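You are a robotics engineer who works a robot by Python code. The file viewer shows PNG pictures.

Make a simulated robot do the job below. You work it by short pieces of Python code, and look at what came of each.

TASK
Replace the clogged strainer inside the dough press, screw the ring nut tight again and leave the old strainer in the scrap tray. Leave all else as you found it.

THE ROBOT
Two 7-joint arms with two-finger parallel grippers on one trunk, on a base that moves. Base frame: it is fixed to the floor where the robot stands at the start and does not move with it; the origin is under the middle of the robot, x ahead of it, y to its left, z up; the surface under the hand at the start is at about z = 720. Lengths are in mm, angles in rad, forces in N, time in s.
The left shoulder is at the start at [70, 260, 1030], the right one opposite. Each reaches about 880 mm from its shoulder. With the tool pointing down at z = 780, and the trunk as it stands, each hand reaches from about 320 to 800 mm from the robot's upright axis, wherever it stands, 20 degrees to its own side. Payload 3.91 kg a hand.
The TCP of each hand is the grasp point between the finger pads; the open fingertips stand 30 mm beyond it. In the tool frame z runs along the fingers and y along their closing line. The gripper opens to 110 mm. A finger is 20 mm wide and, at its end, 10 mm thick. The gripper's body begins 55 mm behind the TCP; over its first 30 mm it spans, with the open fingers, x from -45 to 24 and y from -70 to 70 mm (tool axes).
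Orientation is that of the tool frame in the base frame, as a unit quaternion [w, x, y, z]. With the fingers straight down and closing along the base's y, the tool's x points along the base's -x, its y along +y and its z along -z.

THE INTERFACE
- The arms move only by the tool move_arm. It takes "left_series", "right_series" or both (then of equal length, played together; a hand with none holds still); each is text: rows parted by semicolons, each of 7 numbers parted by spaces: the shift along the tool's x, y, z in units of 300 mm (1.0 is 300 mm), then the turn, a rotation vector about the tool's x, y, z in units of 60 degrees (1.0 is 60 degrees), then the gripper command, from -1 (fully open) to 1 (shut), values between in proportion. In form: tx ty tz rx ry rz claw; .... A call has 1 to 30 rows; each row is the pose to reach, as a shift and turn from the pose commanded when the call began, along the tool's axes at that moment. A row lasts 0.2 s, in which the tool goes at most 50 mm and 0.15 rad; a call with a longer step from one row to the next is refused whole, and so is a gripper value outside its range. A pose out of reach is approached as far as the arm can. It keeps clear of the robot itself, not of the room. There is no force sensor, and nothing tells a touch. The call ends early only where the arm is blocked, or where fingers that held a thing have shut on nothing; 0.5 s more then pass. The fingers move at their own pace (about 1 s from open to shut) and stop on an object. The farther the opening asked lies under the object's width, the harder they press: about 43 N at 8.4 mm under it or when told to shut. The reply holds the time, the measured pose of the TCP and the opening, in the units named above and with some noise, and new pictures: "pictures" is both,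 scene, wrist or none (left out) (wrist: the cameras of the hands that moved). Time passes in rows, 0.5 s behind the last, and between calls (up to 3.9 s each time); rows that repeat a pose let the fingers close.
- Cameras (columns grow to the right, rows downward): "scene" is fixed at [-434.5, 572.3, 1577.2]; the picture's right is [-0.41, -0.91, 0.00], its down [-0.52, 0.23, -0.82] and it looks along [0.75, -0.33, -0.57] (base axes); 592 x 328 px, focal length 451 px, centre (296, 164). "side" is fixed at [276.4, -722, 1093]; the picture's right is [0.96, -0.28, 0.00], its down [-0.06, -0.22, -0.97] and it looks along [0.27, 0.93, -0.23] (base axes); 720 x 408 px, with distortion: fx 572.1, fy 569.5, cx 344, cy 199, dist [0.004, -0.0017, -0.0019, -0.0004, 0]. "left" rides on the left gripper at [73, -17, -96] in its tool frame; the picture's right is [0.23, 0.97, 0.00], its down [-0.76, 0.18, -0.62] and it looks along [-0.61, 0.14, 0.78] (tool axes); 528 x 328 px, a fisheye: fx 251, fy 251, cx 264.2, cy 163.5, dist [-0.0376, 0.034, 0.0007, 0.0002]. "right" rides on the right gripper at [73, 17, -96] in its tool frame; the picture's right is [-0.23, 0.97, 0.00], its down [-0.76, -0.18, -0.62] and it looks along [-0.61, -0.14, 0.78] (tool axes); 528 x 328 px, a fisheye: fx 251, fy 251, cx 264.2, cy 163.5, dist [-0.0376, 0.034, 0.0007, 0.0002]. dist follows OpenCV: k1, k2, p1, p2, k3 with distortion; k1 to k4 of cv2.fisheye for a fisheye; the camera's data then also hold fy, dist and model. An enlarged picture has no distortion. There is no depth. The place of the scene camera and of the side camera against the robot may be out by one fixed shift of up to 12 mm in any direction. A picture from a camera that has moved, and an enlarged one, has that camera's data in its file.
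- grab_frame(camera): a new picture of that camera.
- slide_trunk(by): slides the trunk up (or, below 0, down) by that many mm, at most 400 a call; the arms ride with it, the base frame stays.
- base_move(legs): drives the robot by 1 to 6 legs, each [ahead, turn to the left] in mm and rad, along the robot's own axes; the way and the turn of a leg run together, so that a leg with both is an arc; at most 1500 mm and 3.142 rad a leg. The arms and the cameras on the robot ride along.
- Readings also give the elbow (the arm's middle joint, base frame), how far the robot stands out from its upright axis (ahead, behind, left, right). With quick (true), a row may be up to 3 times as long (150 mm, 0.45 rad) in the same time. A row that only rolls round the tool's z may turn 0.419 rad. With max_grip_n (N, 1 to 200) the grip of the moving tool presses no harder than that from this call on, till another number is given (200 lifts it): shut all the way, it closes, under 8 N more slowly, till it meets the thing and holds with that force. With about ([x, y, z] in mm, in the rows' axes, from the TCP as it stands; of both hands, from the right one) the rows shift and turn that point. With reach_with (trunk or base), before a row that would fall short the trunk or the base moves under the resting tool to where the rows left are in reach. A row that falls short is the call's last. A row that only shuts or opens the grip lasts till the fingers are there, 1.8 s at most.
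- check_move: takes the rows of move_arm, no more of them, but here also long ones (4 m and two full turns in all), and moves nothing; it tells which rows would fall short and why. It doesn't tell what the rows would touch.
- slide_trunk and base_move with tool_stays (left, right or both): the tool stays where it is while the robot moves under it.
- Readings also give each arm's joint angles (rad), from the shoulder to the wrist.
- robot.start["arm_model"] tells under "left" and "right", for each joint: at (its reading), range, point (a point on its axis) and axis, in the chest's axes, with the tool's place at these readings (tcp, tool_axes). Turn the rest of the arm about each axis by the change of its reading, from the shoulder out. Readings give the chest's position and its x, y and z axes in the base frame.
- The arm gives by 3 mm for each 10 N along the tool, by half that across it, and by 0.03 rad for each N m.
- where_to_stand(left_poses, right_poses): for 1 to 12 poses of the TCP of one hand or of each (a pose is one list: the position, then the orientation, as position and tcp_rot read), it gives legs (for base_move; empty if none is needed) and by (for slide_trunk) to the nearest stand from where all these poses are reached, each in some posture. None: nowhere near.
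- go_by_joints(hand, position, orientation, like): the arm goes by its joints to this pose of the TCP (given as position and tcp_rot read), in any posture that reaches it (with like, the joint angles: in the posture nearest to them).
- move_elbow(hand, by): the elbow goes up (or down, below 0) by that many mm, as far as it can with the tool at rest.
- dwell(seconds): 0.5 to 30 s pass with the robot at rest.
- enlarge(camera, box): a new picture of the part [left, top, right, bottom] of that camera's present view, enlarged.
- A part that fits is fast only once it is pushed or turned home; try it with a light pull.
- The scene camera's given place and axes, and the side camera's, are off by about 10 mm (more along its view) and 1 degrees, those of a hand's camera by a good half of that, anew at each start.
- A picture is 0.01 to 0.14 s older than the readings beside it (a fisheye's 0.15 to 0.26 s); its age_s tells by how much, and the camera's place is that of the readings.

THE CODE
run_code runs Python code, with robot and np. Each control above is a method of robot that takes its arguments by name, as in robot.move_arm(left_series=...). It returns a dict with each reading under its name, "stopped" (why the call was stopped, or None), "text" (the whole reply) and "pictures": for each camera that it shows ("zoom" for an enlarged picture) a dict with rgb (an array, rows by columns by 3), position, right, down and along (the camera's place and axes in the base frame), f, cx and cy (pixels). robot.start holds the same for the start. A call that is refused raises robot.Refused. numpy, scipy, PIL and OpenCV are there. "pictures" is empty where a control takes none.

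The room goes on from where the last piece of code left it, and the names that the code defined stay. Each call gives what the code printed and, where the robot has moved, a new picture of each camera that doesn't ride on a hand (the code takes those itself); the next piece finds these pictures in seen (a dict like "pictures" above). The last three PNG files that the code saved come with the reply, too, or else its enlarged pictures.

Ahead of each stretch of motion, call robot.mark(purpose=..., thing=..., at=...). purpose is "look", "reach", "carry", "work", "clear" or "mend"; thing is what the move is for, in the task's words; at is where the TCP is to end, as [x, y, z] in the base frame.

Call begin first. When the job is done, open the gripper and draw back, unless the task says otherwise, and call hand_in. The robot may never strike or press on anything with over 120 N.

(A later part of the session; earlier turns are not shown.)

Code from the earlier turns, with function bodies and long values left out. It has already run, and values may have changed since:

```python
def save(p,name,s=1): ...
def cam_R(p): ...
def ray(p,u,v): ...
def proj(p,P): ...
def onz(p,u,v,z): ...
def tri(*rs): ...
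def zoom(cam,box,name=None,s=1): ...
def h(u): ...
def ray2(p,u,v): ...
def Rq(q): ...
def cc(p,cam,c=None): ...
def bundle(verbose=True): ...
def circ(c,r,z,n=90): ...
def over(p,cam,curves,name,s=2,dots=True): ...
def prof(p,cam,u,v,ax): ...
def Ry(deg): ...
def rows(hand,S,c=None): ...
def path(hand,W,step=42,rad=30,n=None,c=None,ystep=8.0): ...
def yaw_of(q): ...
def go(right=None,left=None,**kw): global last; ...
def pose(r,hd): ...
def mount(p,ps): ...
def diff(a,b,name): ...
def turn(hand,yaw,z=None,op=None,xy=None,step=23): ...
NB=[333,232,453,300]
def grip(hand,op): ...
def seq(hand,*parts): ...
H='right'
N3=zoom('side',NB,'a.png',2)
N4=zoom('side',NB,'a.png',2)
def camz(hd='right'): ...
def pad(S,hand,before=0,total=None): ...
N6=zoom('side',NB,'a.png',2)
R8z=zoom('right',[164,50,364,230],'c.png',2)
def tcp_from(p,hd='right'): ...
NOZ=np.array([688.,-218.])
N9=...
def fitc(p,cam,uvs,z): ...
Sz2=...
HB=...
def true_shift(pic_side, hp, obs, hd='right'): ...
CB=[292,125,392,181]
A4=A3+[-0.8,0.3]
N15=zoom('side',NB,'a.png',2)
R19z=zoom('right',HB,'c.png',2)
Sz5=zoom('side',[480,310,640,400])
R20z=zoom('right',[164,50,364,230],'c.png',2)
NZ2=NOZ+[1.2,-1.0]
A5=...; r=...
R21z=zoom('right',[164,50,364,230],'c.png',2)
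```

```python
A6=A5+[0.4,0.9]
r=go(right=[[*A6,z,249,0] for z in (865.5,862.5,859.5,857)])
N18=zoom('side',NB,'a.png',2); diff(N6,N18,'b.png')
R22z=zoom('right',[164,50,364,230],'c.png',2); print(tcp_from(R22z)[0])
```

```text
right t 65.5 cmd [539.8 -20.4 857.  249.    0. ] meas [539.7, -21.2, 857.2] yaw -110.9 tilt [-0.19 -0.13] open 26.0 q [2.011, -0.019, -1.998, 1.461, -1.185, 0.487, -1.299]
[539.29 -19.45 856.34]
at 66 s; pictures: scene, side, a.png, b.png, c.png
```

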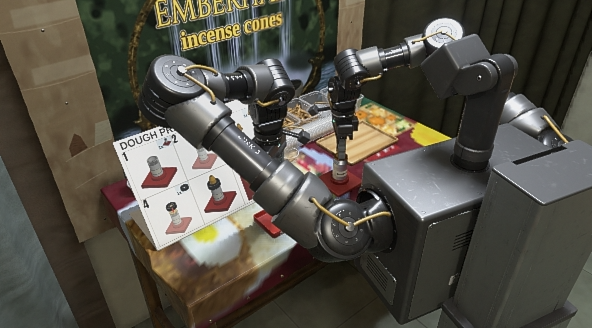

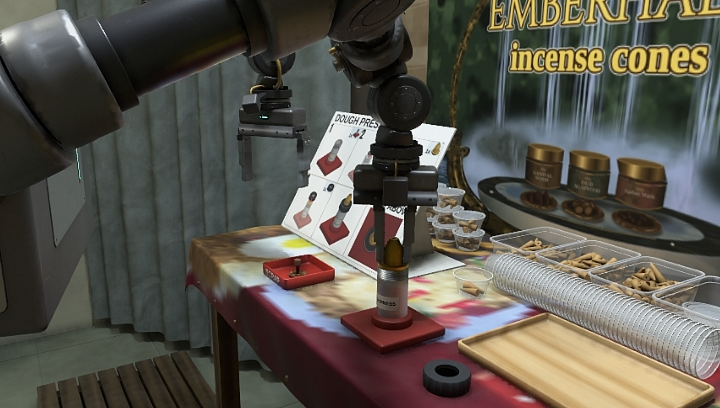

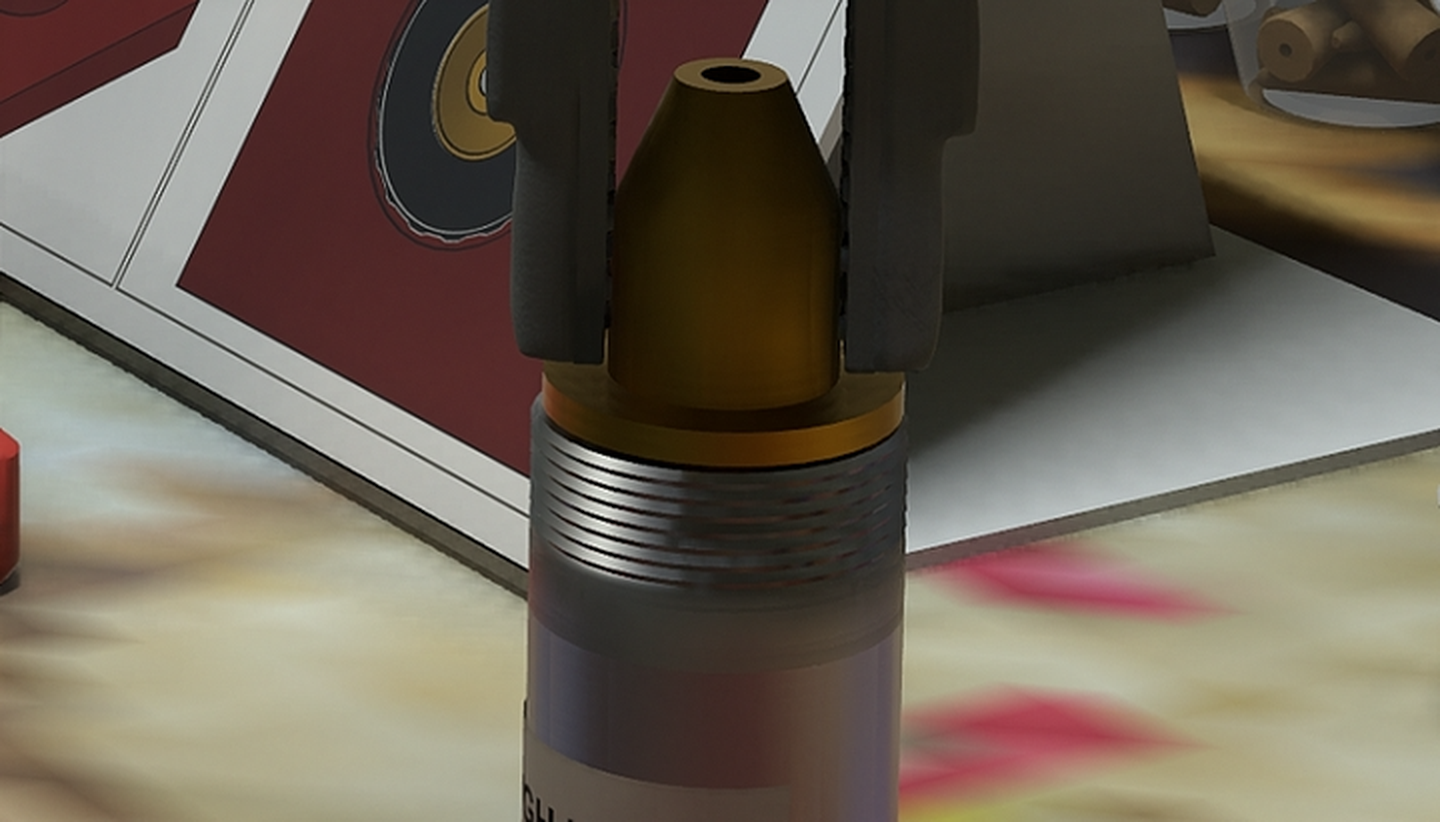

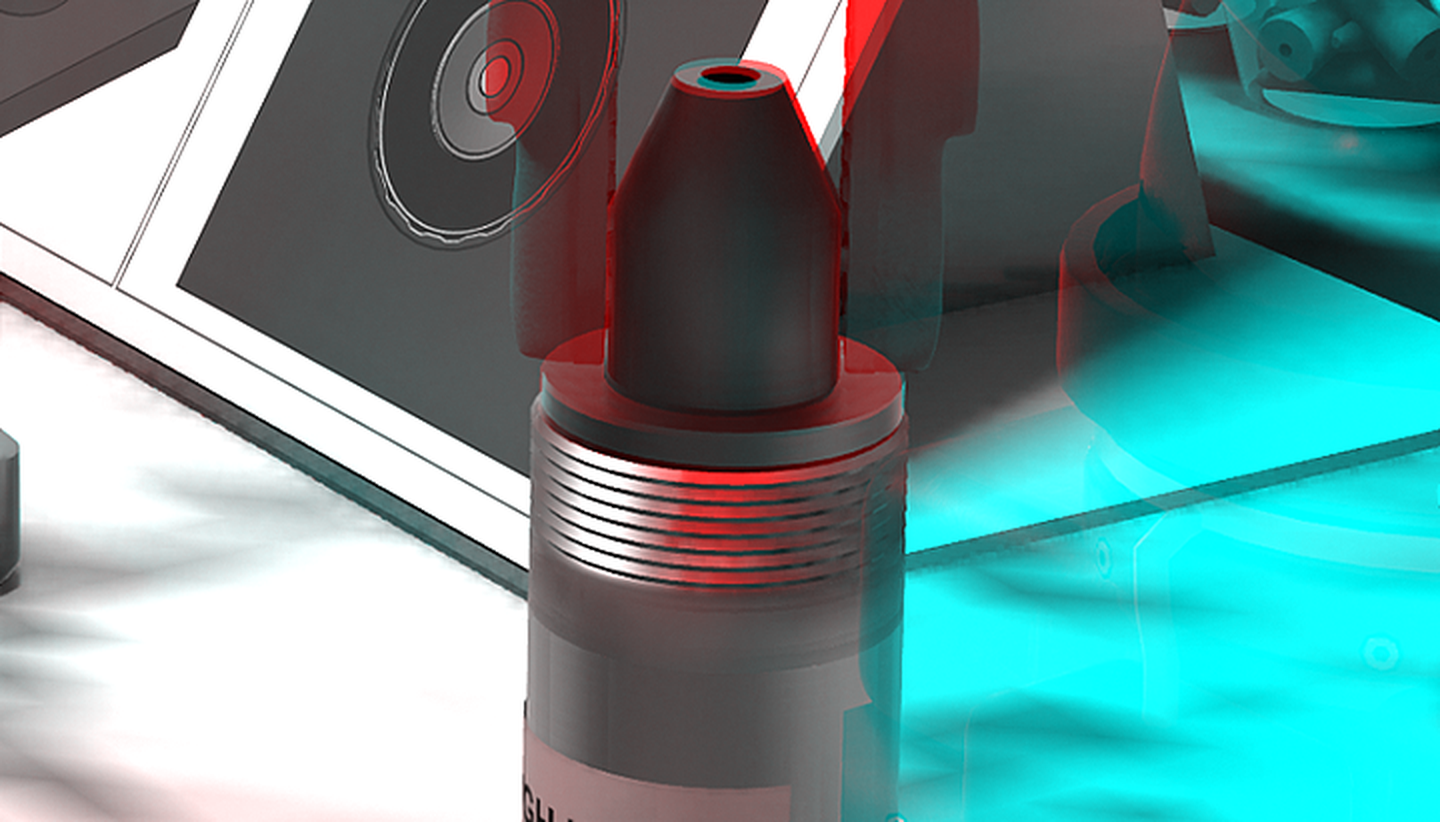

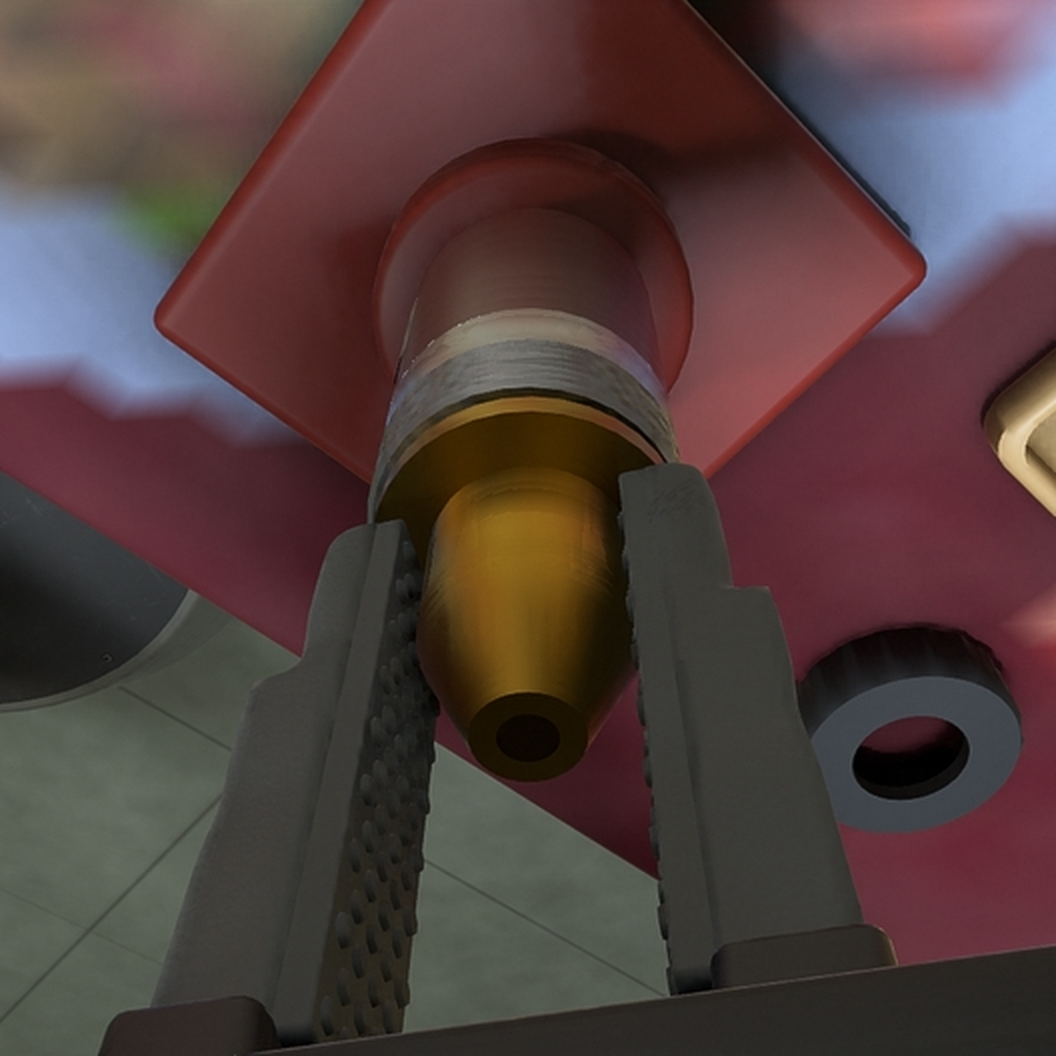

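```python
r=go(right=[[*A6,855.3,249,0],[*A6,855.3,249,48]])
NUT2=np.array([553.,-171.2])
robot.mark(purpose='reach',thing='ring nut',at=[*NUT2,752])
S=path(H,[[*A6,910,249,56],[*NUT2,870,320,76],[*NUT2,753,320,76]],rad=[20,55],step=40,ystep=8.2)
t=robot.check_move(right_series=rows('right',S))['text']; print(t)
if t.startswith('every'): r=go(right=S)
N19=zoom('side',NB); diff(N6,N19,'a.png')
Sn3=zoom('side',[389,340,509,408],'b.png',2)
R23z=zoom('right',[164,50,364,230],'c.png',2); print(tcp_from(R23z)[0])
```

```text
right t 66.2 cmd [539.8 -20.4 855.3 249.   48. ] meas [540.1, -20.2, 855.2] yaw -110.9 tilt [-0.19 -0.13] open 48.3 q [2.007, -0.019, -1.997, 1.464, -1.185, 0.483, -1.295]
every row is in reach
right t 69.7 cmd [ 553.  -171.2  753.   320.    76. ] meas [553.0, -170.4, 752.5] yaw -39.9 tilt [-0.07  0.15] open 75.2 q [1.927, 0.264, -2.281, 1.66, -0.93, 0.293, -2.646]
[ 551.17 -170.48  752.29]
at 70 s; pictures: scene, side, a.png, b.png, c.png
```

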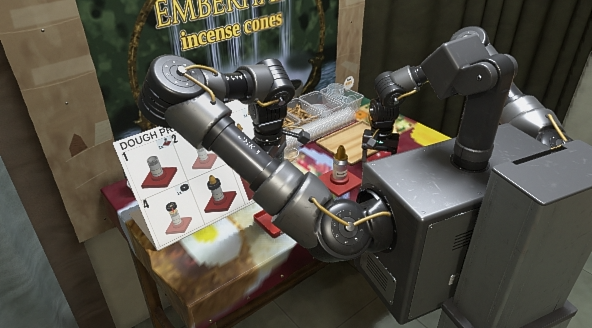

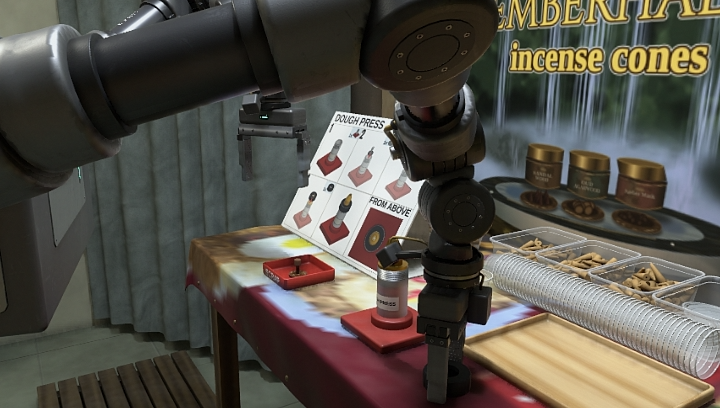

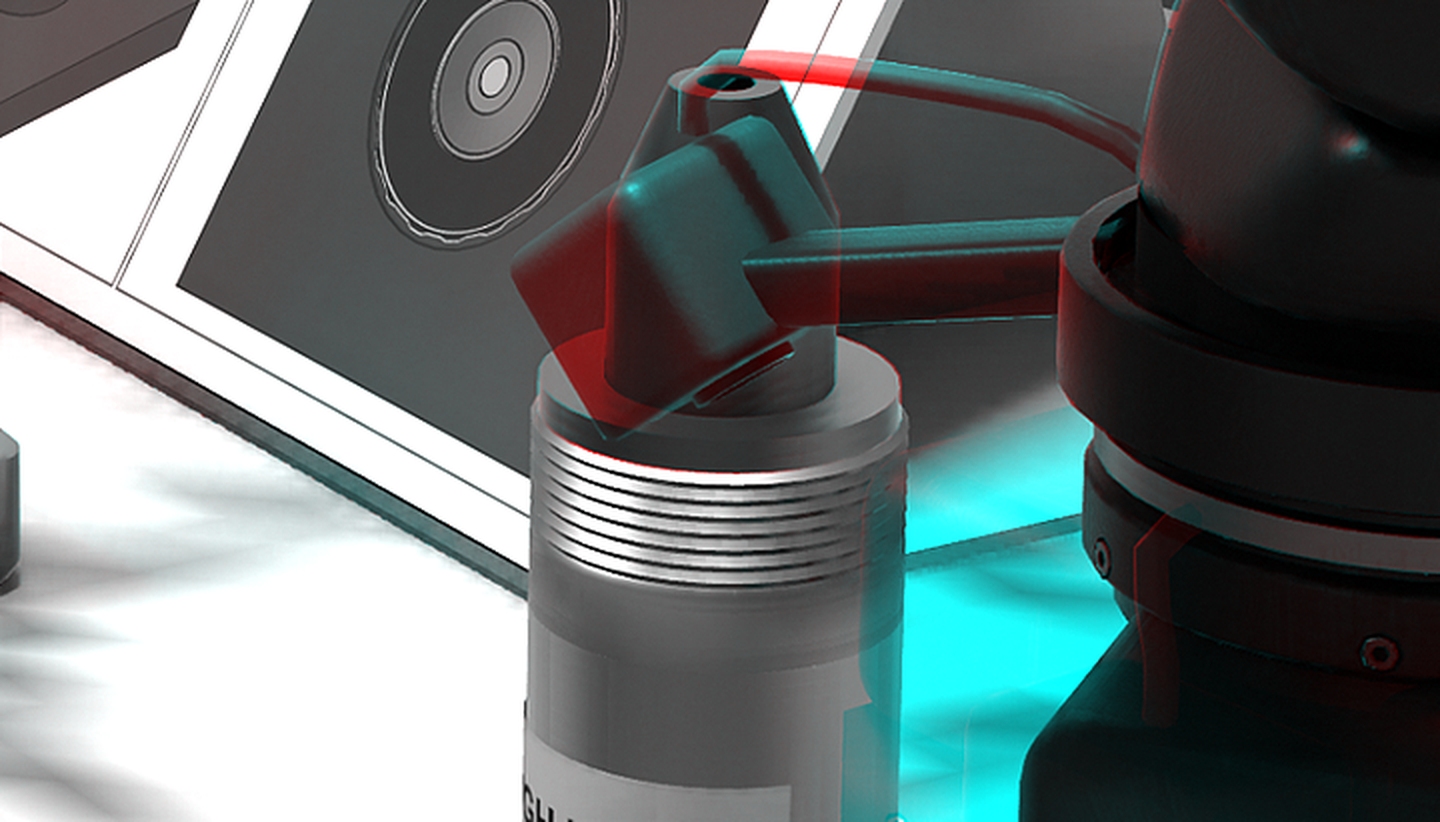

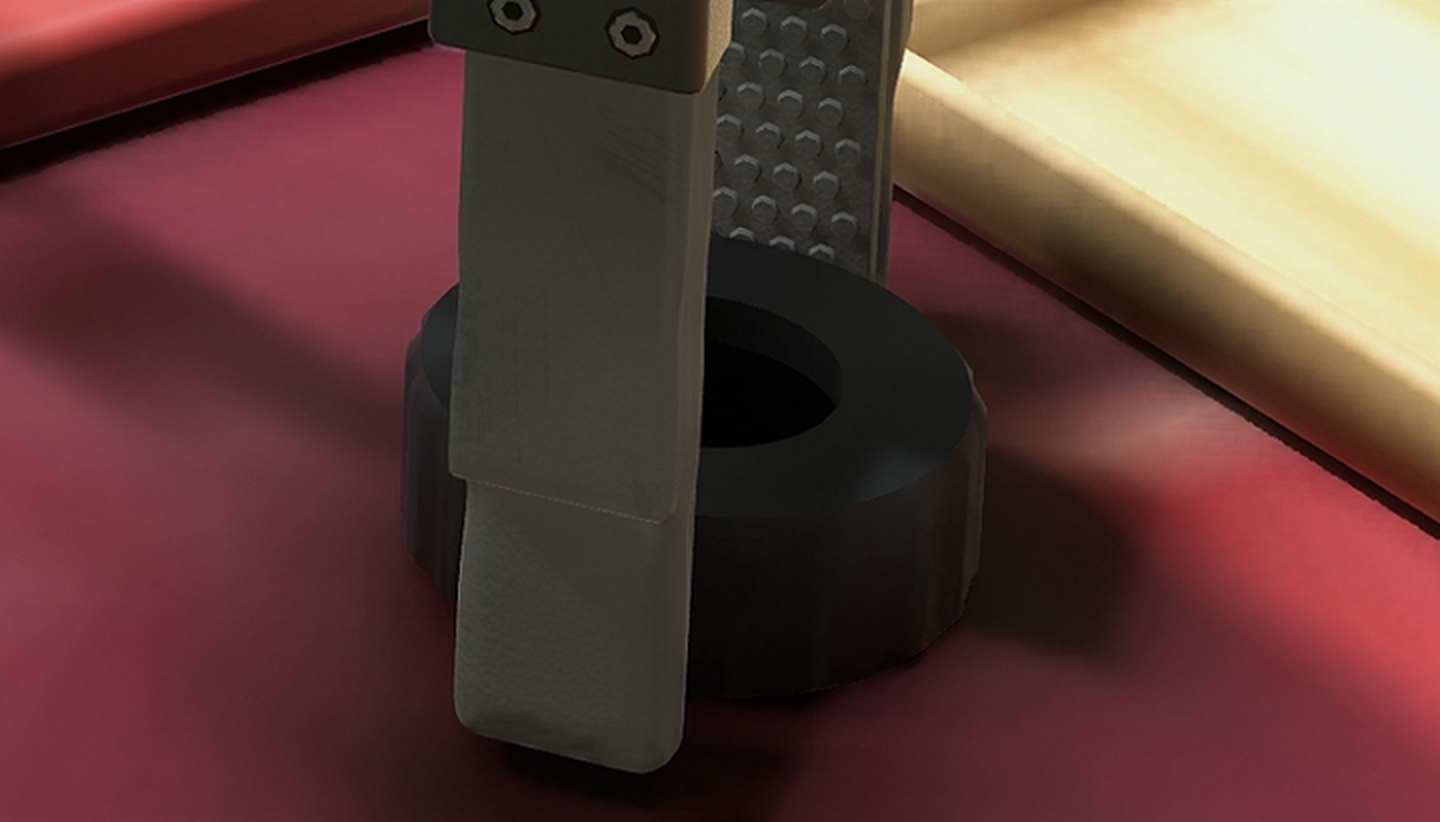

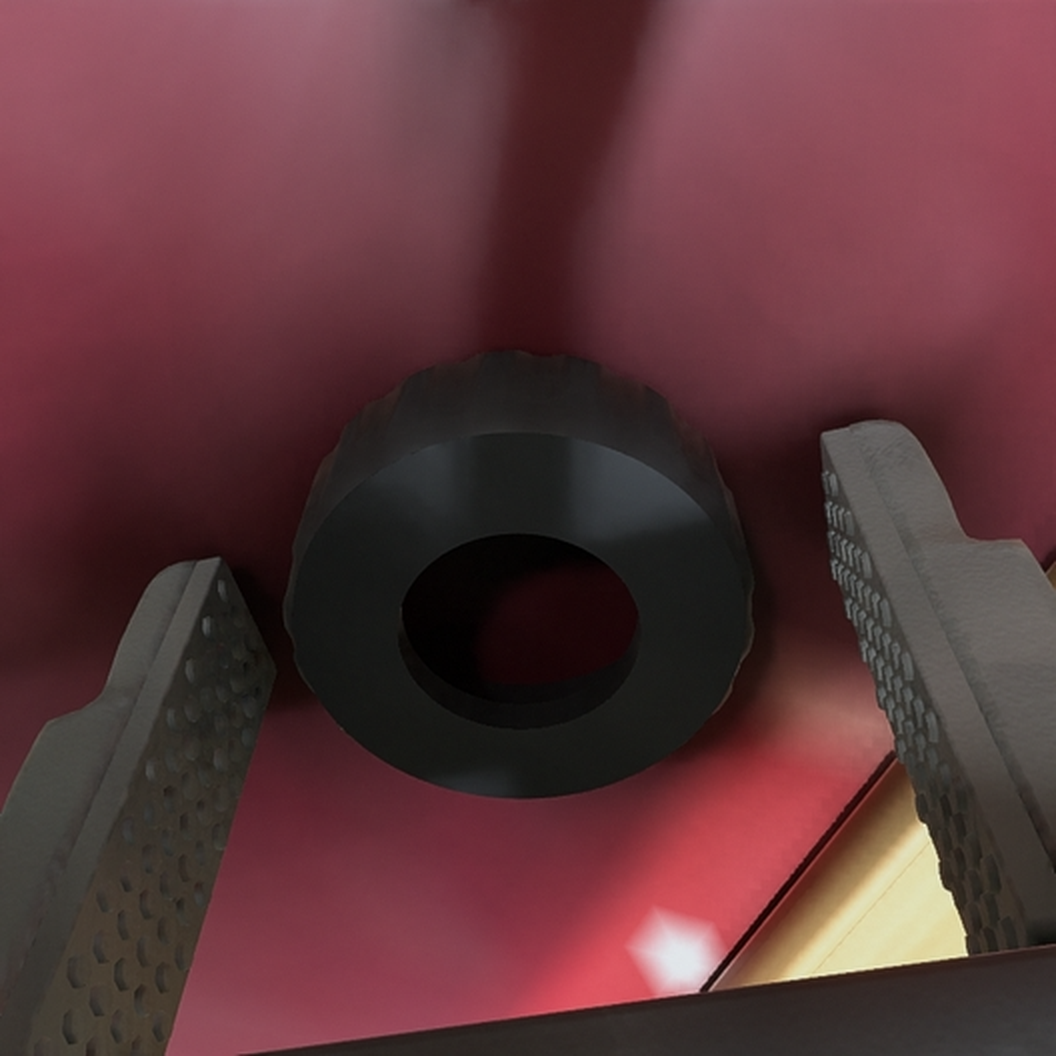

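```python
def bright(p,name,g=3,s=2):
    q=dict(p); q['rgb']=np.clip(np.asarray(p['rgb']).astype(float)*g,0,255); save(q,name,s)
def fit3(p,uvs,rad):
    P,R=tcp_from(p); z=P[2]-15
    for _ in range(8):
        c,rr=fitc(p,'right',uvs,z); zc=cc(p,'right')['position'][2]; z=zc-(zc-z)*rad/rr
    return c,R.inv().apply(c-P)
print('before',fit3(R8z,[(527,429),(297,620),(527,799),(756,620),(360,740),(693,740)],26.8))
print('now',fit3(R23z,[(521,432),(294,625),(521,798),(746,622),(350,735),(690,735)],26.8))
print('now, z known',fitc(R23z,'right',[(521,432),(294,625),(521,798),(746,622),(350,735),(690,735)],737.6))
P,R=tcp_from(R23z)
over(Sn3,'side',[P+R.apply([[x,y,z] for x in(-10,10) for y in(-47.6,-37.6,37.6) for z in np.arange(10,30.1,1)]),circ([552.4,-170.6],26.8,737.6)],'a.png')
```

```text
before (array([ 549.9 , -171.2 ,  739.14]), array([-0.83, -0.12, 15.13]))
now (array([ 551.71, -172.48,  735.57]), array([-1.82, -1.19, 16.71]))
now, z known (array([ 550.86, -171.29,  737.6 ]), np.float64(26.311977922034156))
at 70 s; pictures: a.png
```

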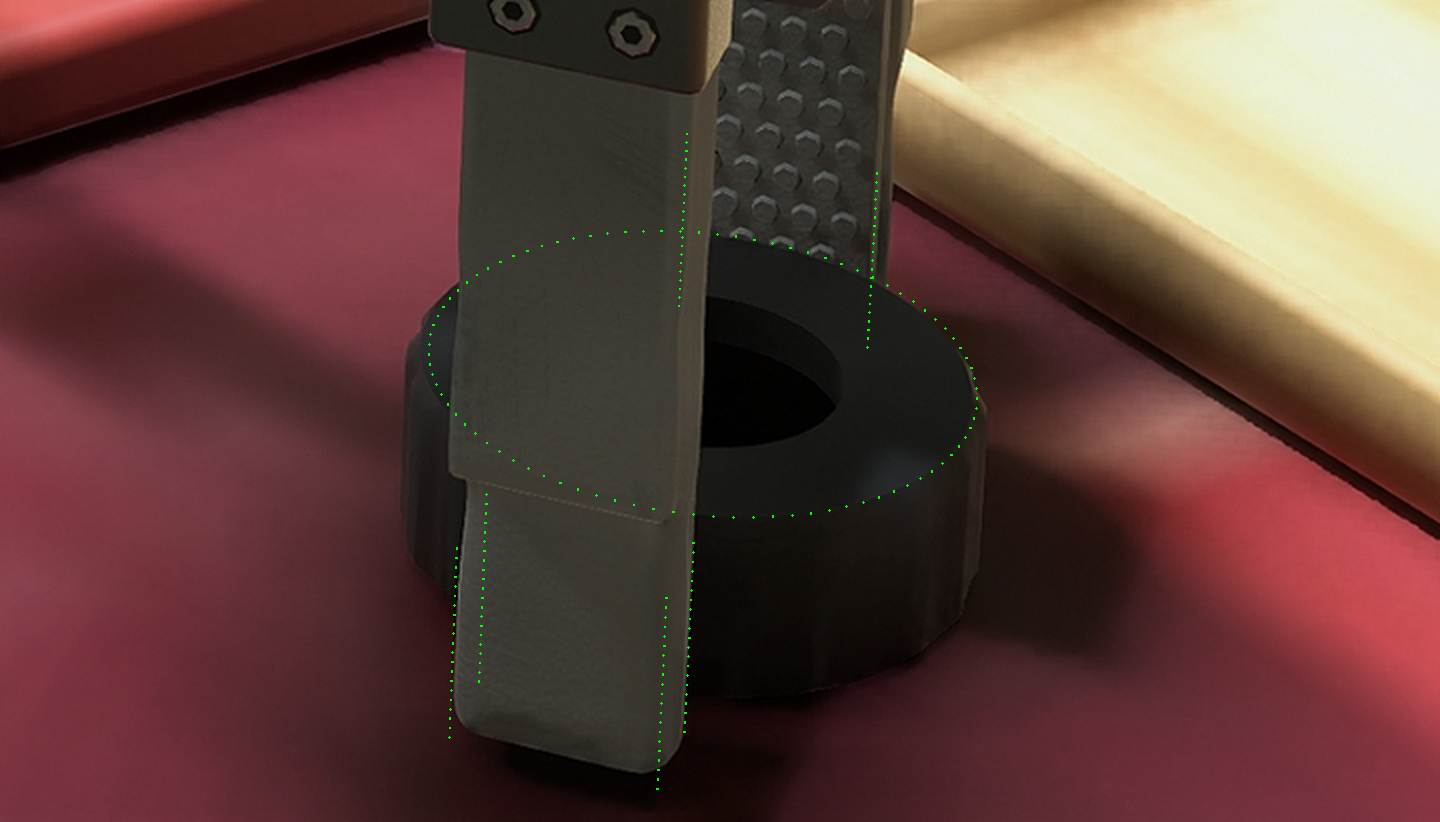

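```python
NUT3=NUT2+[-0.2,-1.1]
r=go(right=[[*NUT3,751.6,320,66],[*NUT3,751.6,320,0]],max_grip_n=200)
R24z=zoom('right',[164,50,364,230]); print(tcp_from(R24z)[0])
if 53<r['right_opening']<57:
    A7=np.array([539.3,-20.9])
    robot.mark(purpose='carry',thing='ring nut',at=[*A7,847])
    S=path(H,[[*NUT3,905,320,0],[*A7,922,345,0],[*A7,865,345,0]],rad=[60,16],step=36)
    t=robot.check_move(right_series=rows('right',S))['text']; print(t)
    if t.startswith('every'): r=go(right=S)
N20=zoom('side',NB,'a.png',2)
C20=zoom('scene',CB,'b.png',2)
R25z=zoom('right',[164,50,364,230]); bright(R25z,'c.png',2); print(tcp_from(R25z)[0])
```

```text
right t 70.8 cmd [ 552.8 -172.3  751.6  320.     0. ] meas [553.6, -173.0, 751.4] yaw -39.9 tilt [-0.07  0.15] open 54.5 q [1.927, 0.265, -2.283, 1.656, -0.93, 0.295, -2.651]
[ 552.96 -171.07  752.48]
every row is in reach
right t 73.7 cmd [539.3 -20.9 865.  345.    0. ] meas [538.6, -21.5, 863.6] yaw -14.9 tilt [0.13 0.1 ] open 54.5 q [2.114, -0.049, -2.152, 1.513, -0.988, 0.571, -2.878]
[538.59 -20.76 865.79]
at 74 s; pictures: scene, side, a.png, b.png, c.png
```

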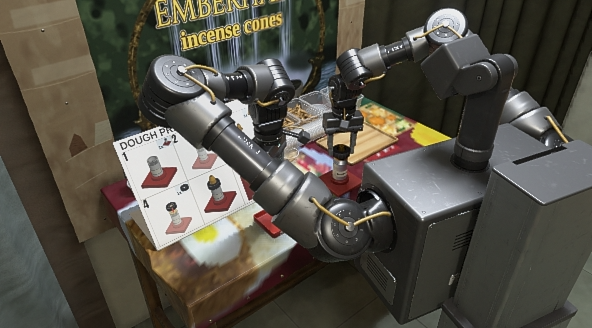

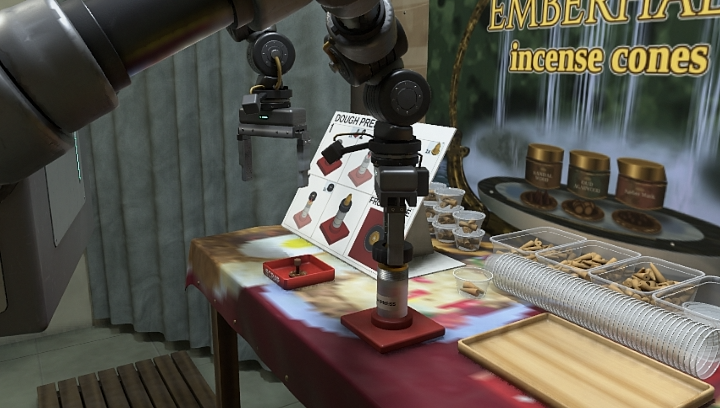

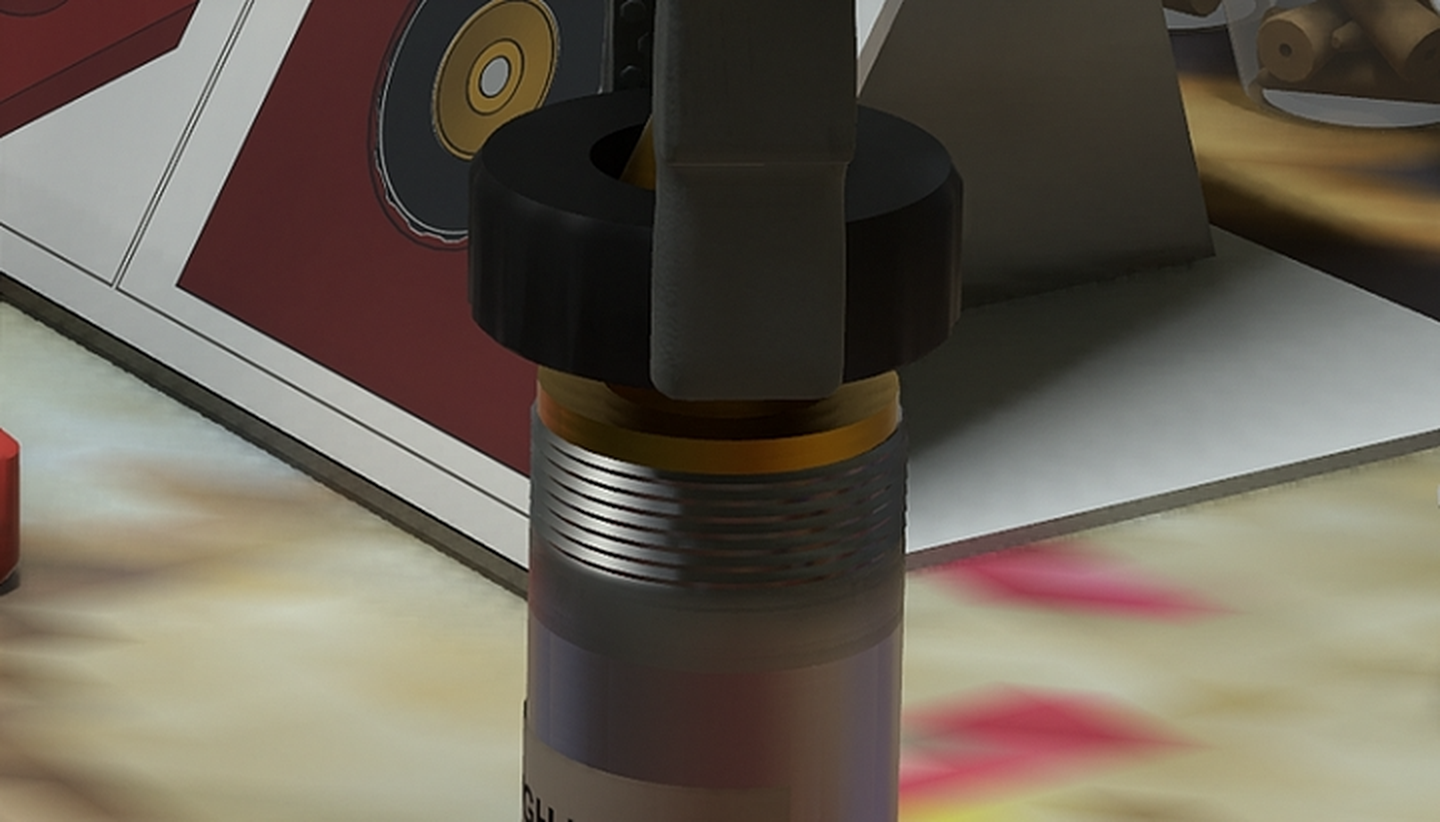

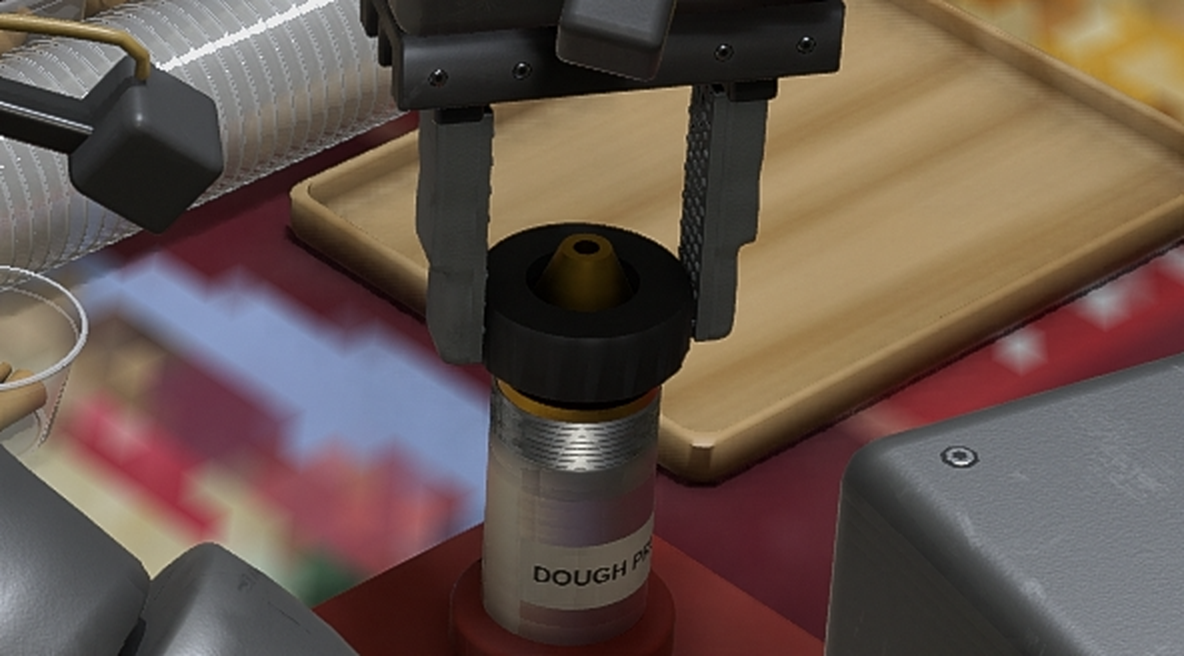

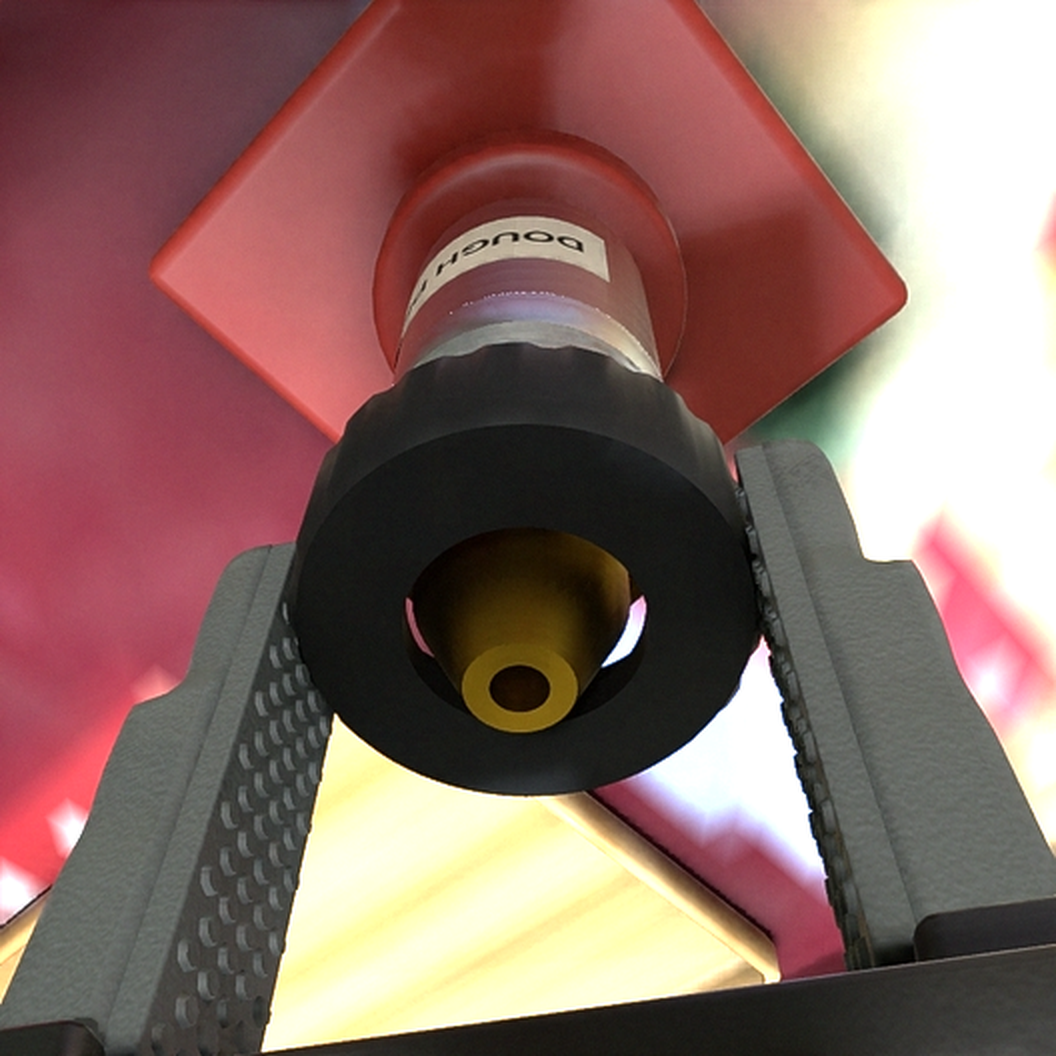

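```python
A8=A7+[0.6,-0.3]
r=go(right=[[*A8,z,345,0] for z in (862,857.5,853,850,848)])
N21=zoom('side',NB,'a.png',2); diff(N4,N21,'b.png')
R26z=zoom('right',[164,50,364,230]); bright(R26z,'c.png',2); print(tcp_from(R26z)[0])
```

```text
right t 75.0 cmd [539.9 -21.2 848.  345.    0. ] meas [540.1, -22.2, 847.8] yaw -14.9 tilt [0.01 0.11] open 54.5 q [2.084, -0.052, -2.162, 1.513, -0.977, 0.545, -2.876]
[539.26 -20.44 847.85]
at 75 s; pictures: scene, side, a.png, b.png, c.png
```

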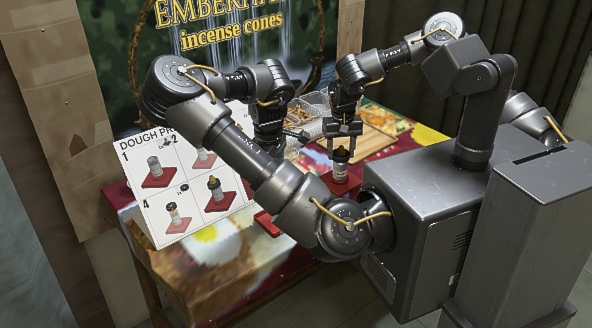

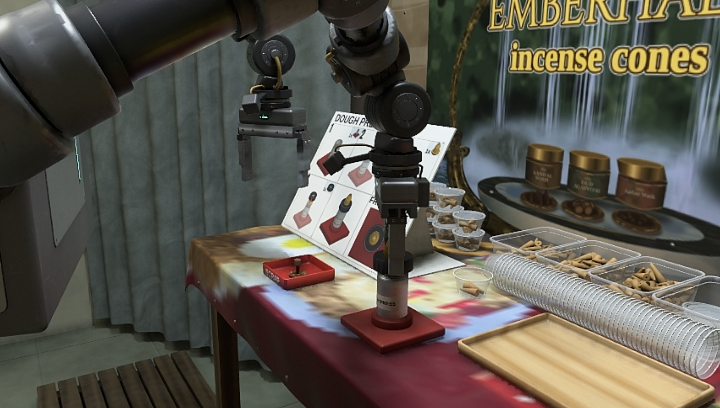

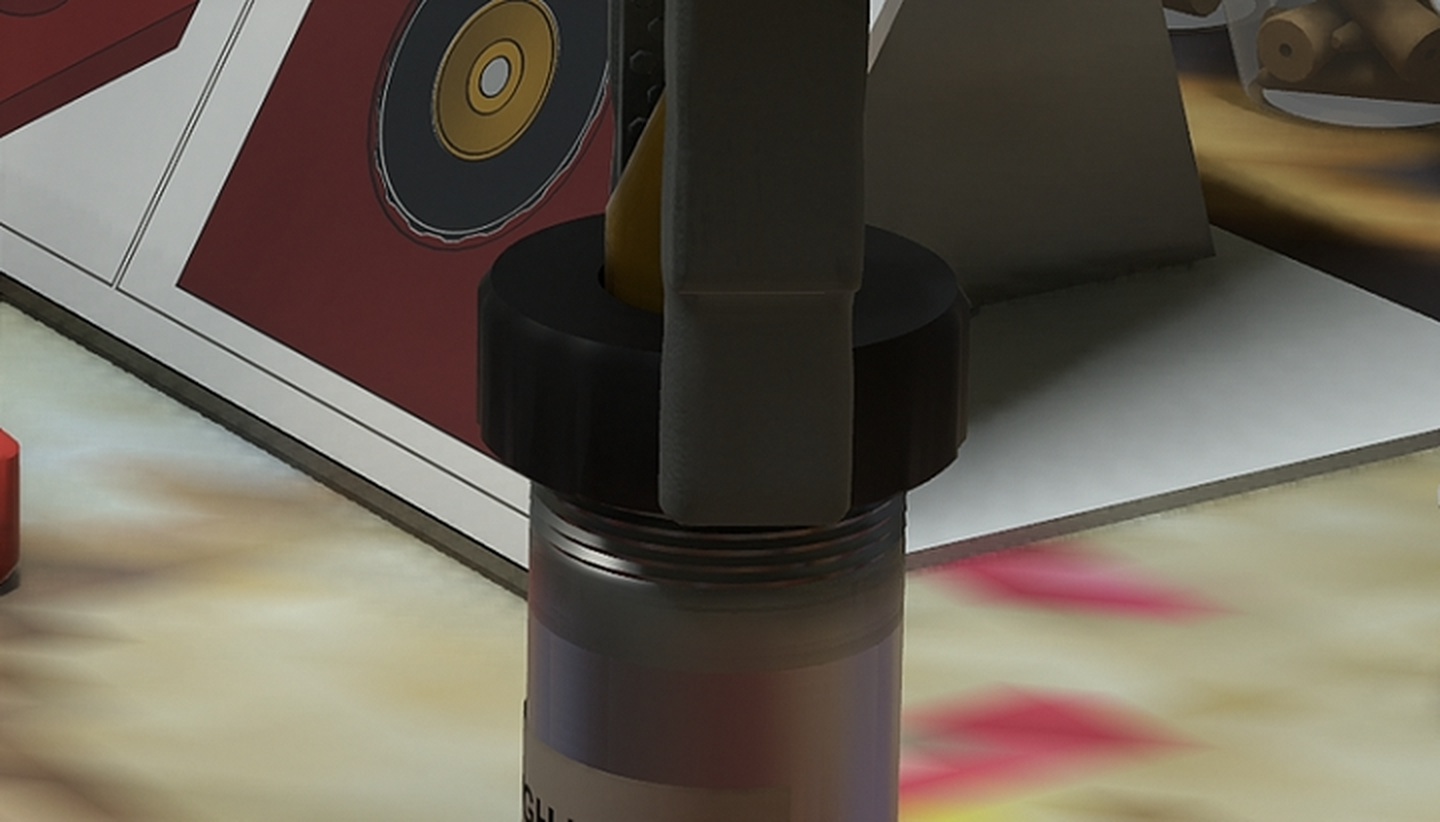

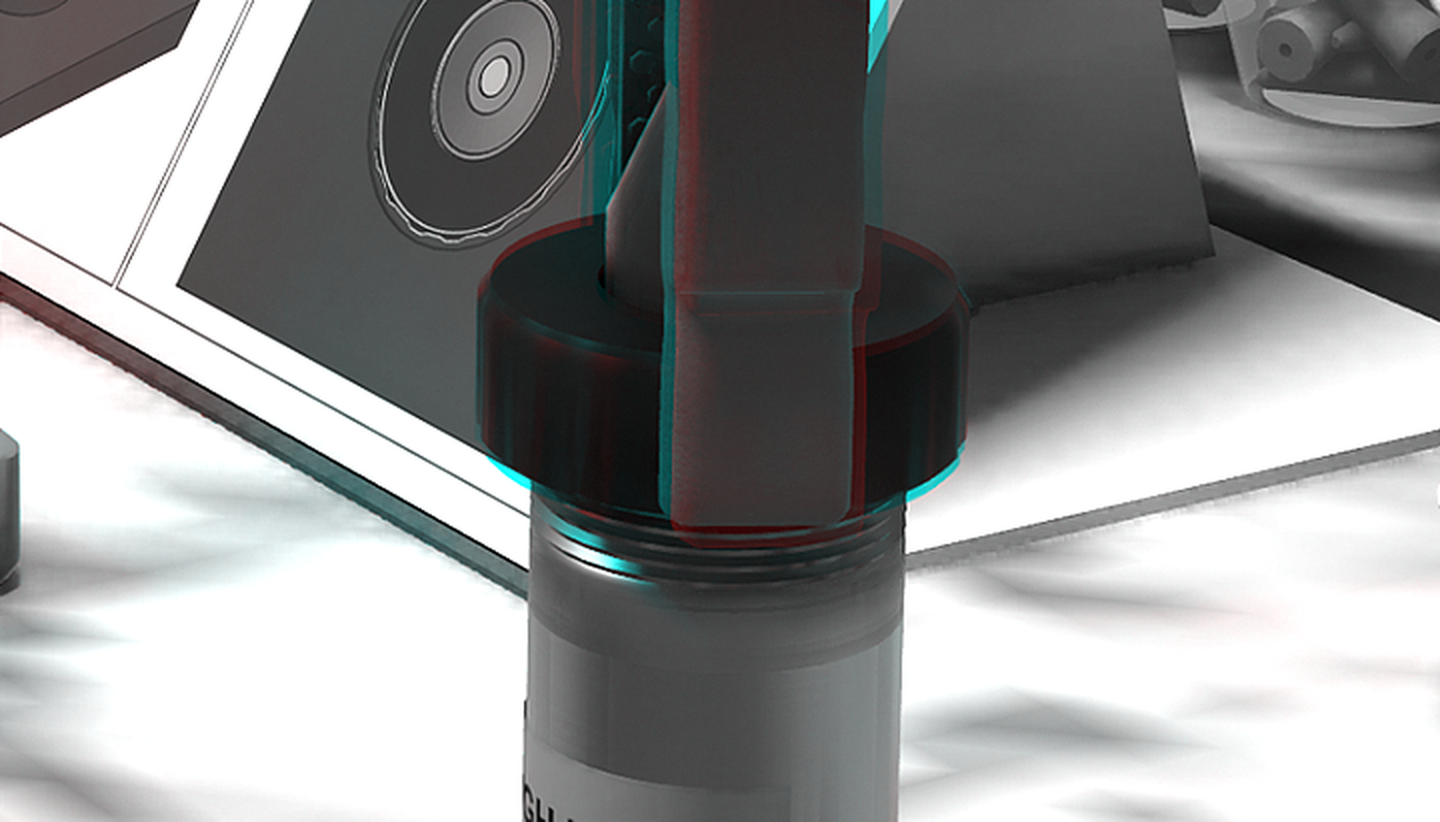

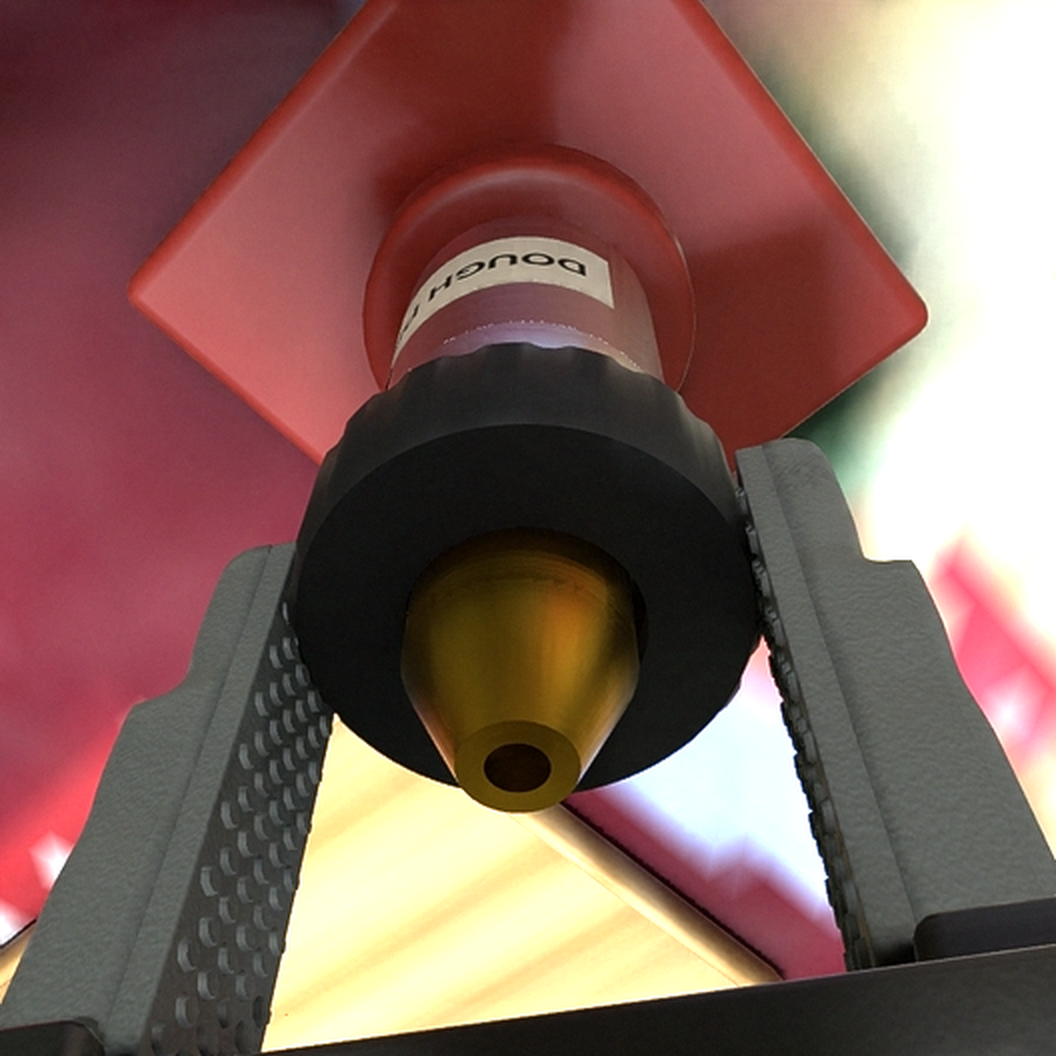

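```python
AX=np.array([539.4,-21.2])
robot.mark(purpose='work',thing='ring nut',at=[*AX,841])
r=go(right=seq(H,lambda:[[*AX,846.2,338,0]],lambda:turn(H,15,z=843.5)))
N22=zoom('side',NB,'a.png',2); diff(N3,N22,'b.png')
R27z=zoom('right',[164,50,364,230]); bright(R27z,'c.png',2); print(tcp_from(R27z)[0])
```

```text
right t 78.6 cmd [539.4 -21.2 843.5  15.    0. ] meas [540.3, -21.6, 845.8] yaw 15.1 tilt [0.11 0.02] open 54.5 q [1.946, -0.003, -1.922, 1.445, -1.269, 0.415, 2.752]
[538.52 -19.92 846.4 ]
at 79 s; pictures: scene, side, a.png, b.png, c.png
```

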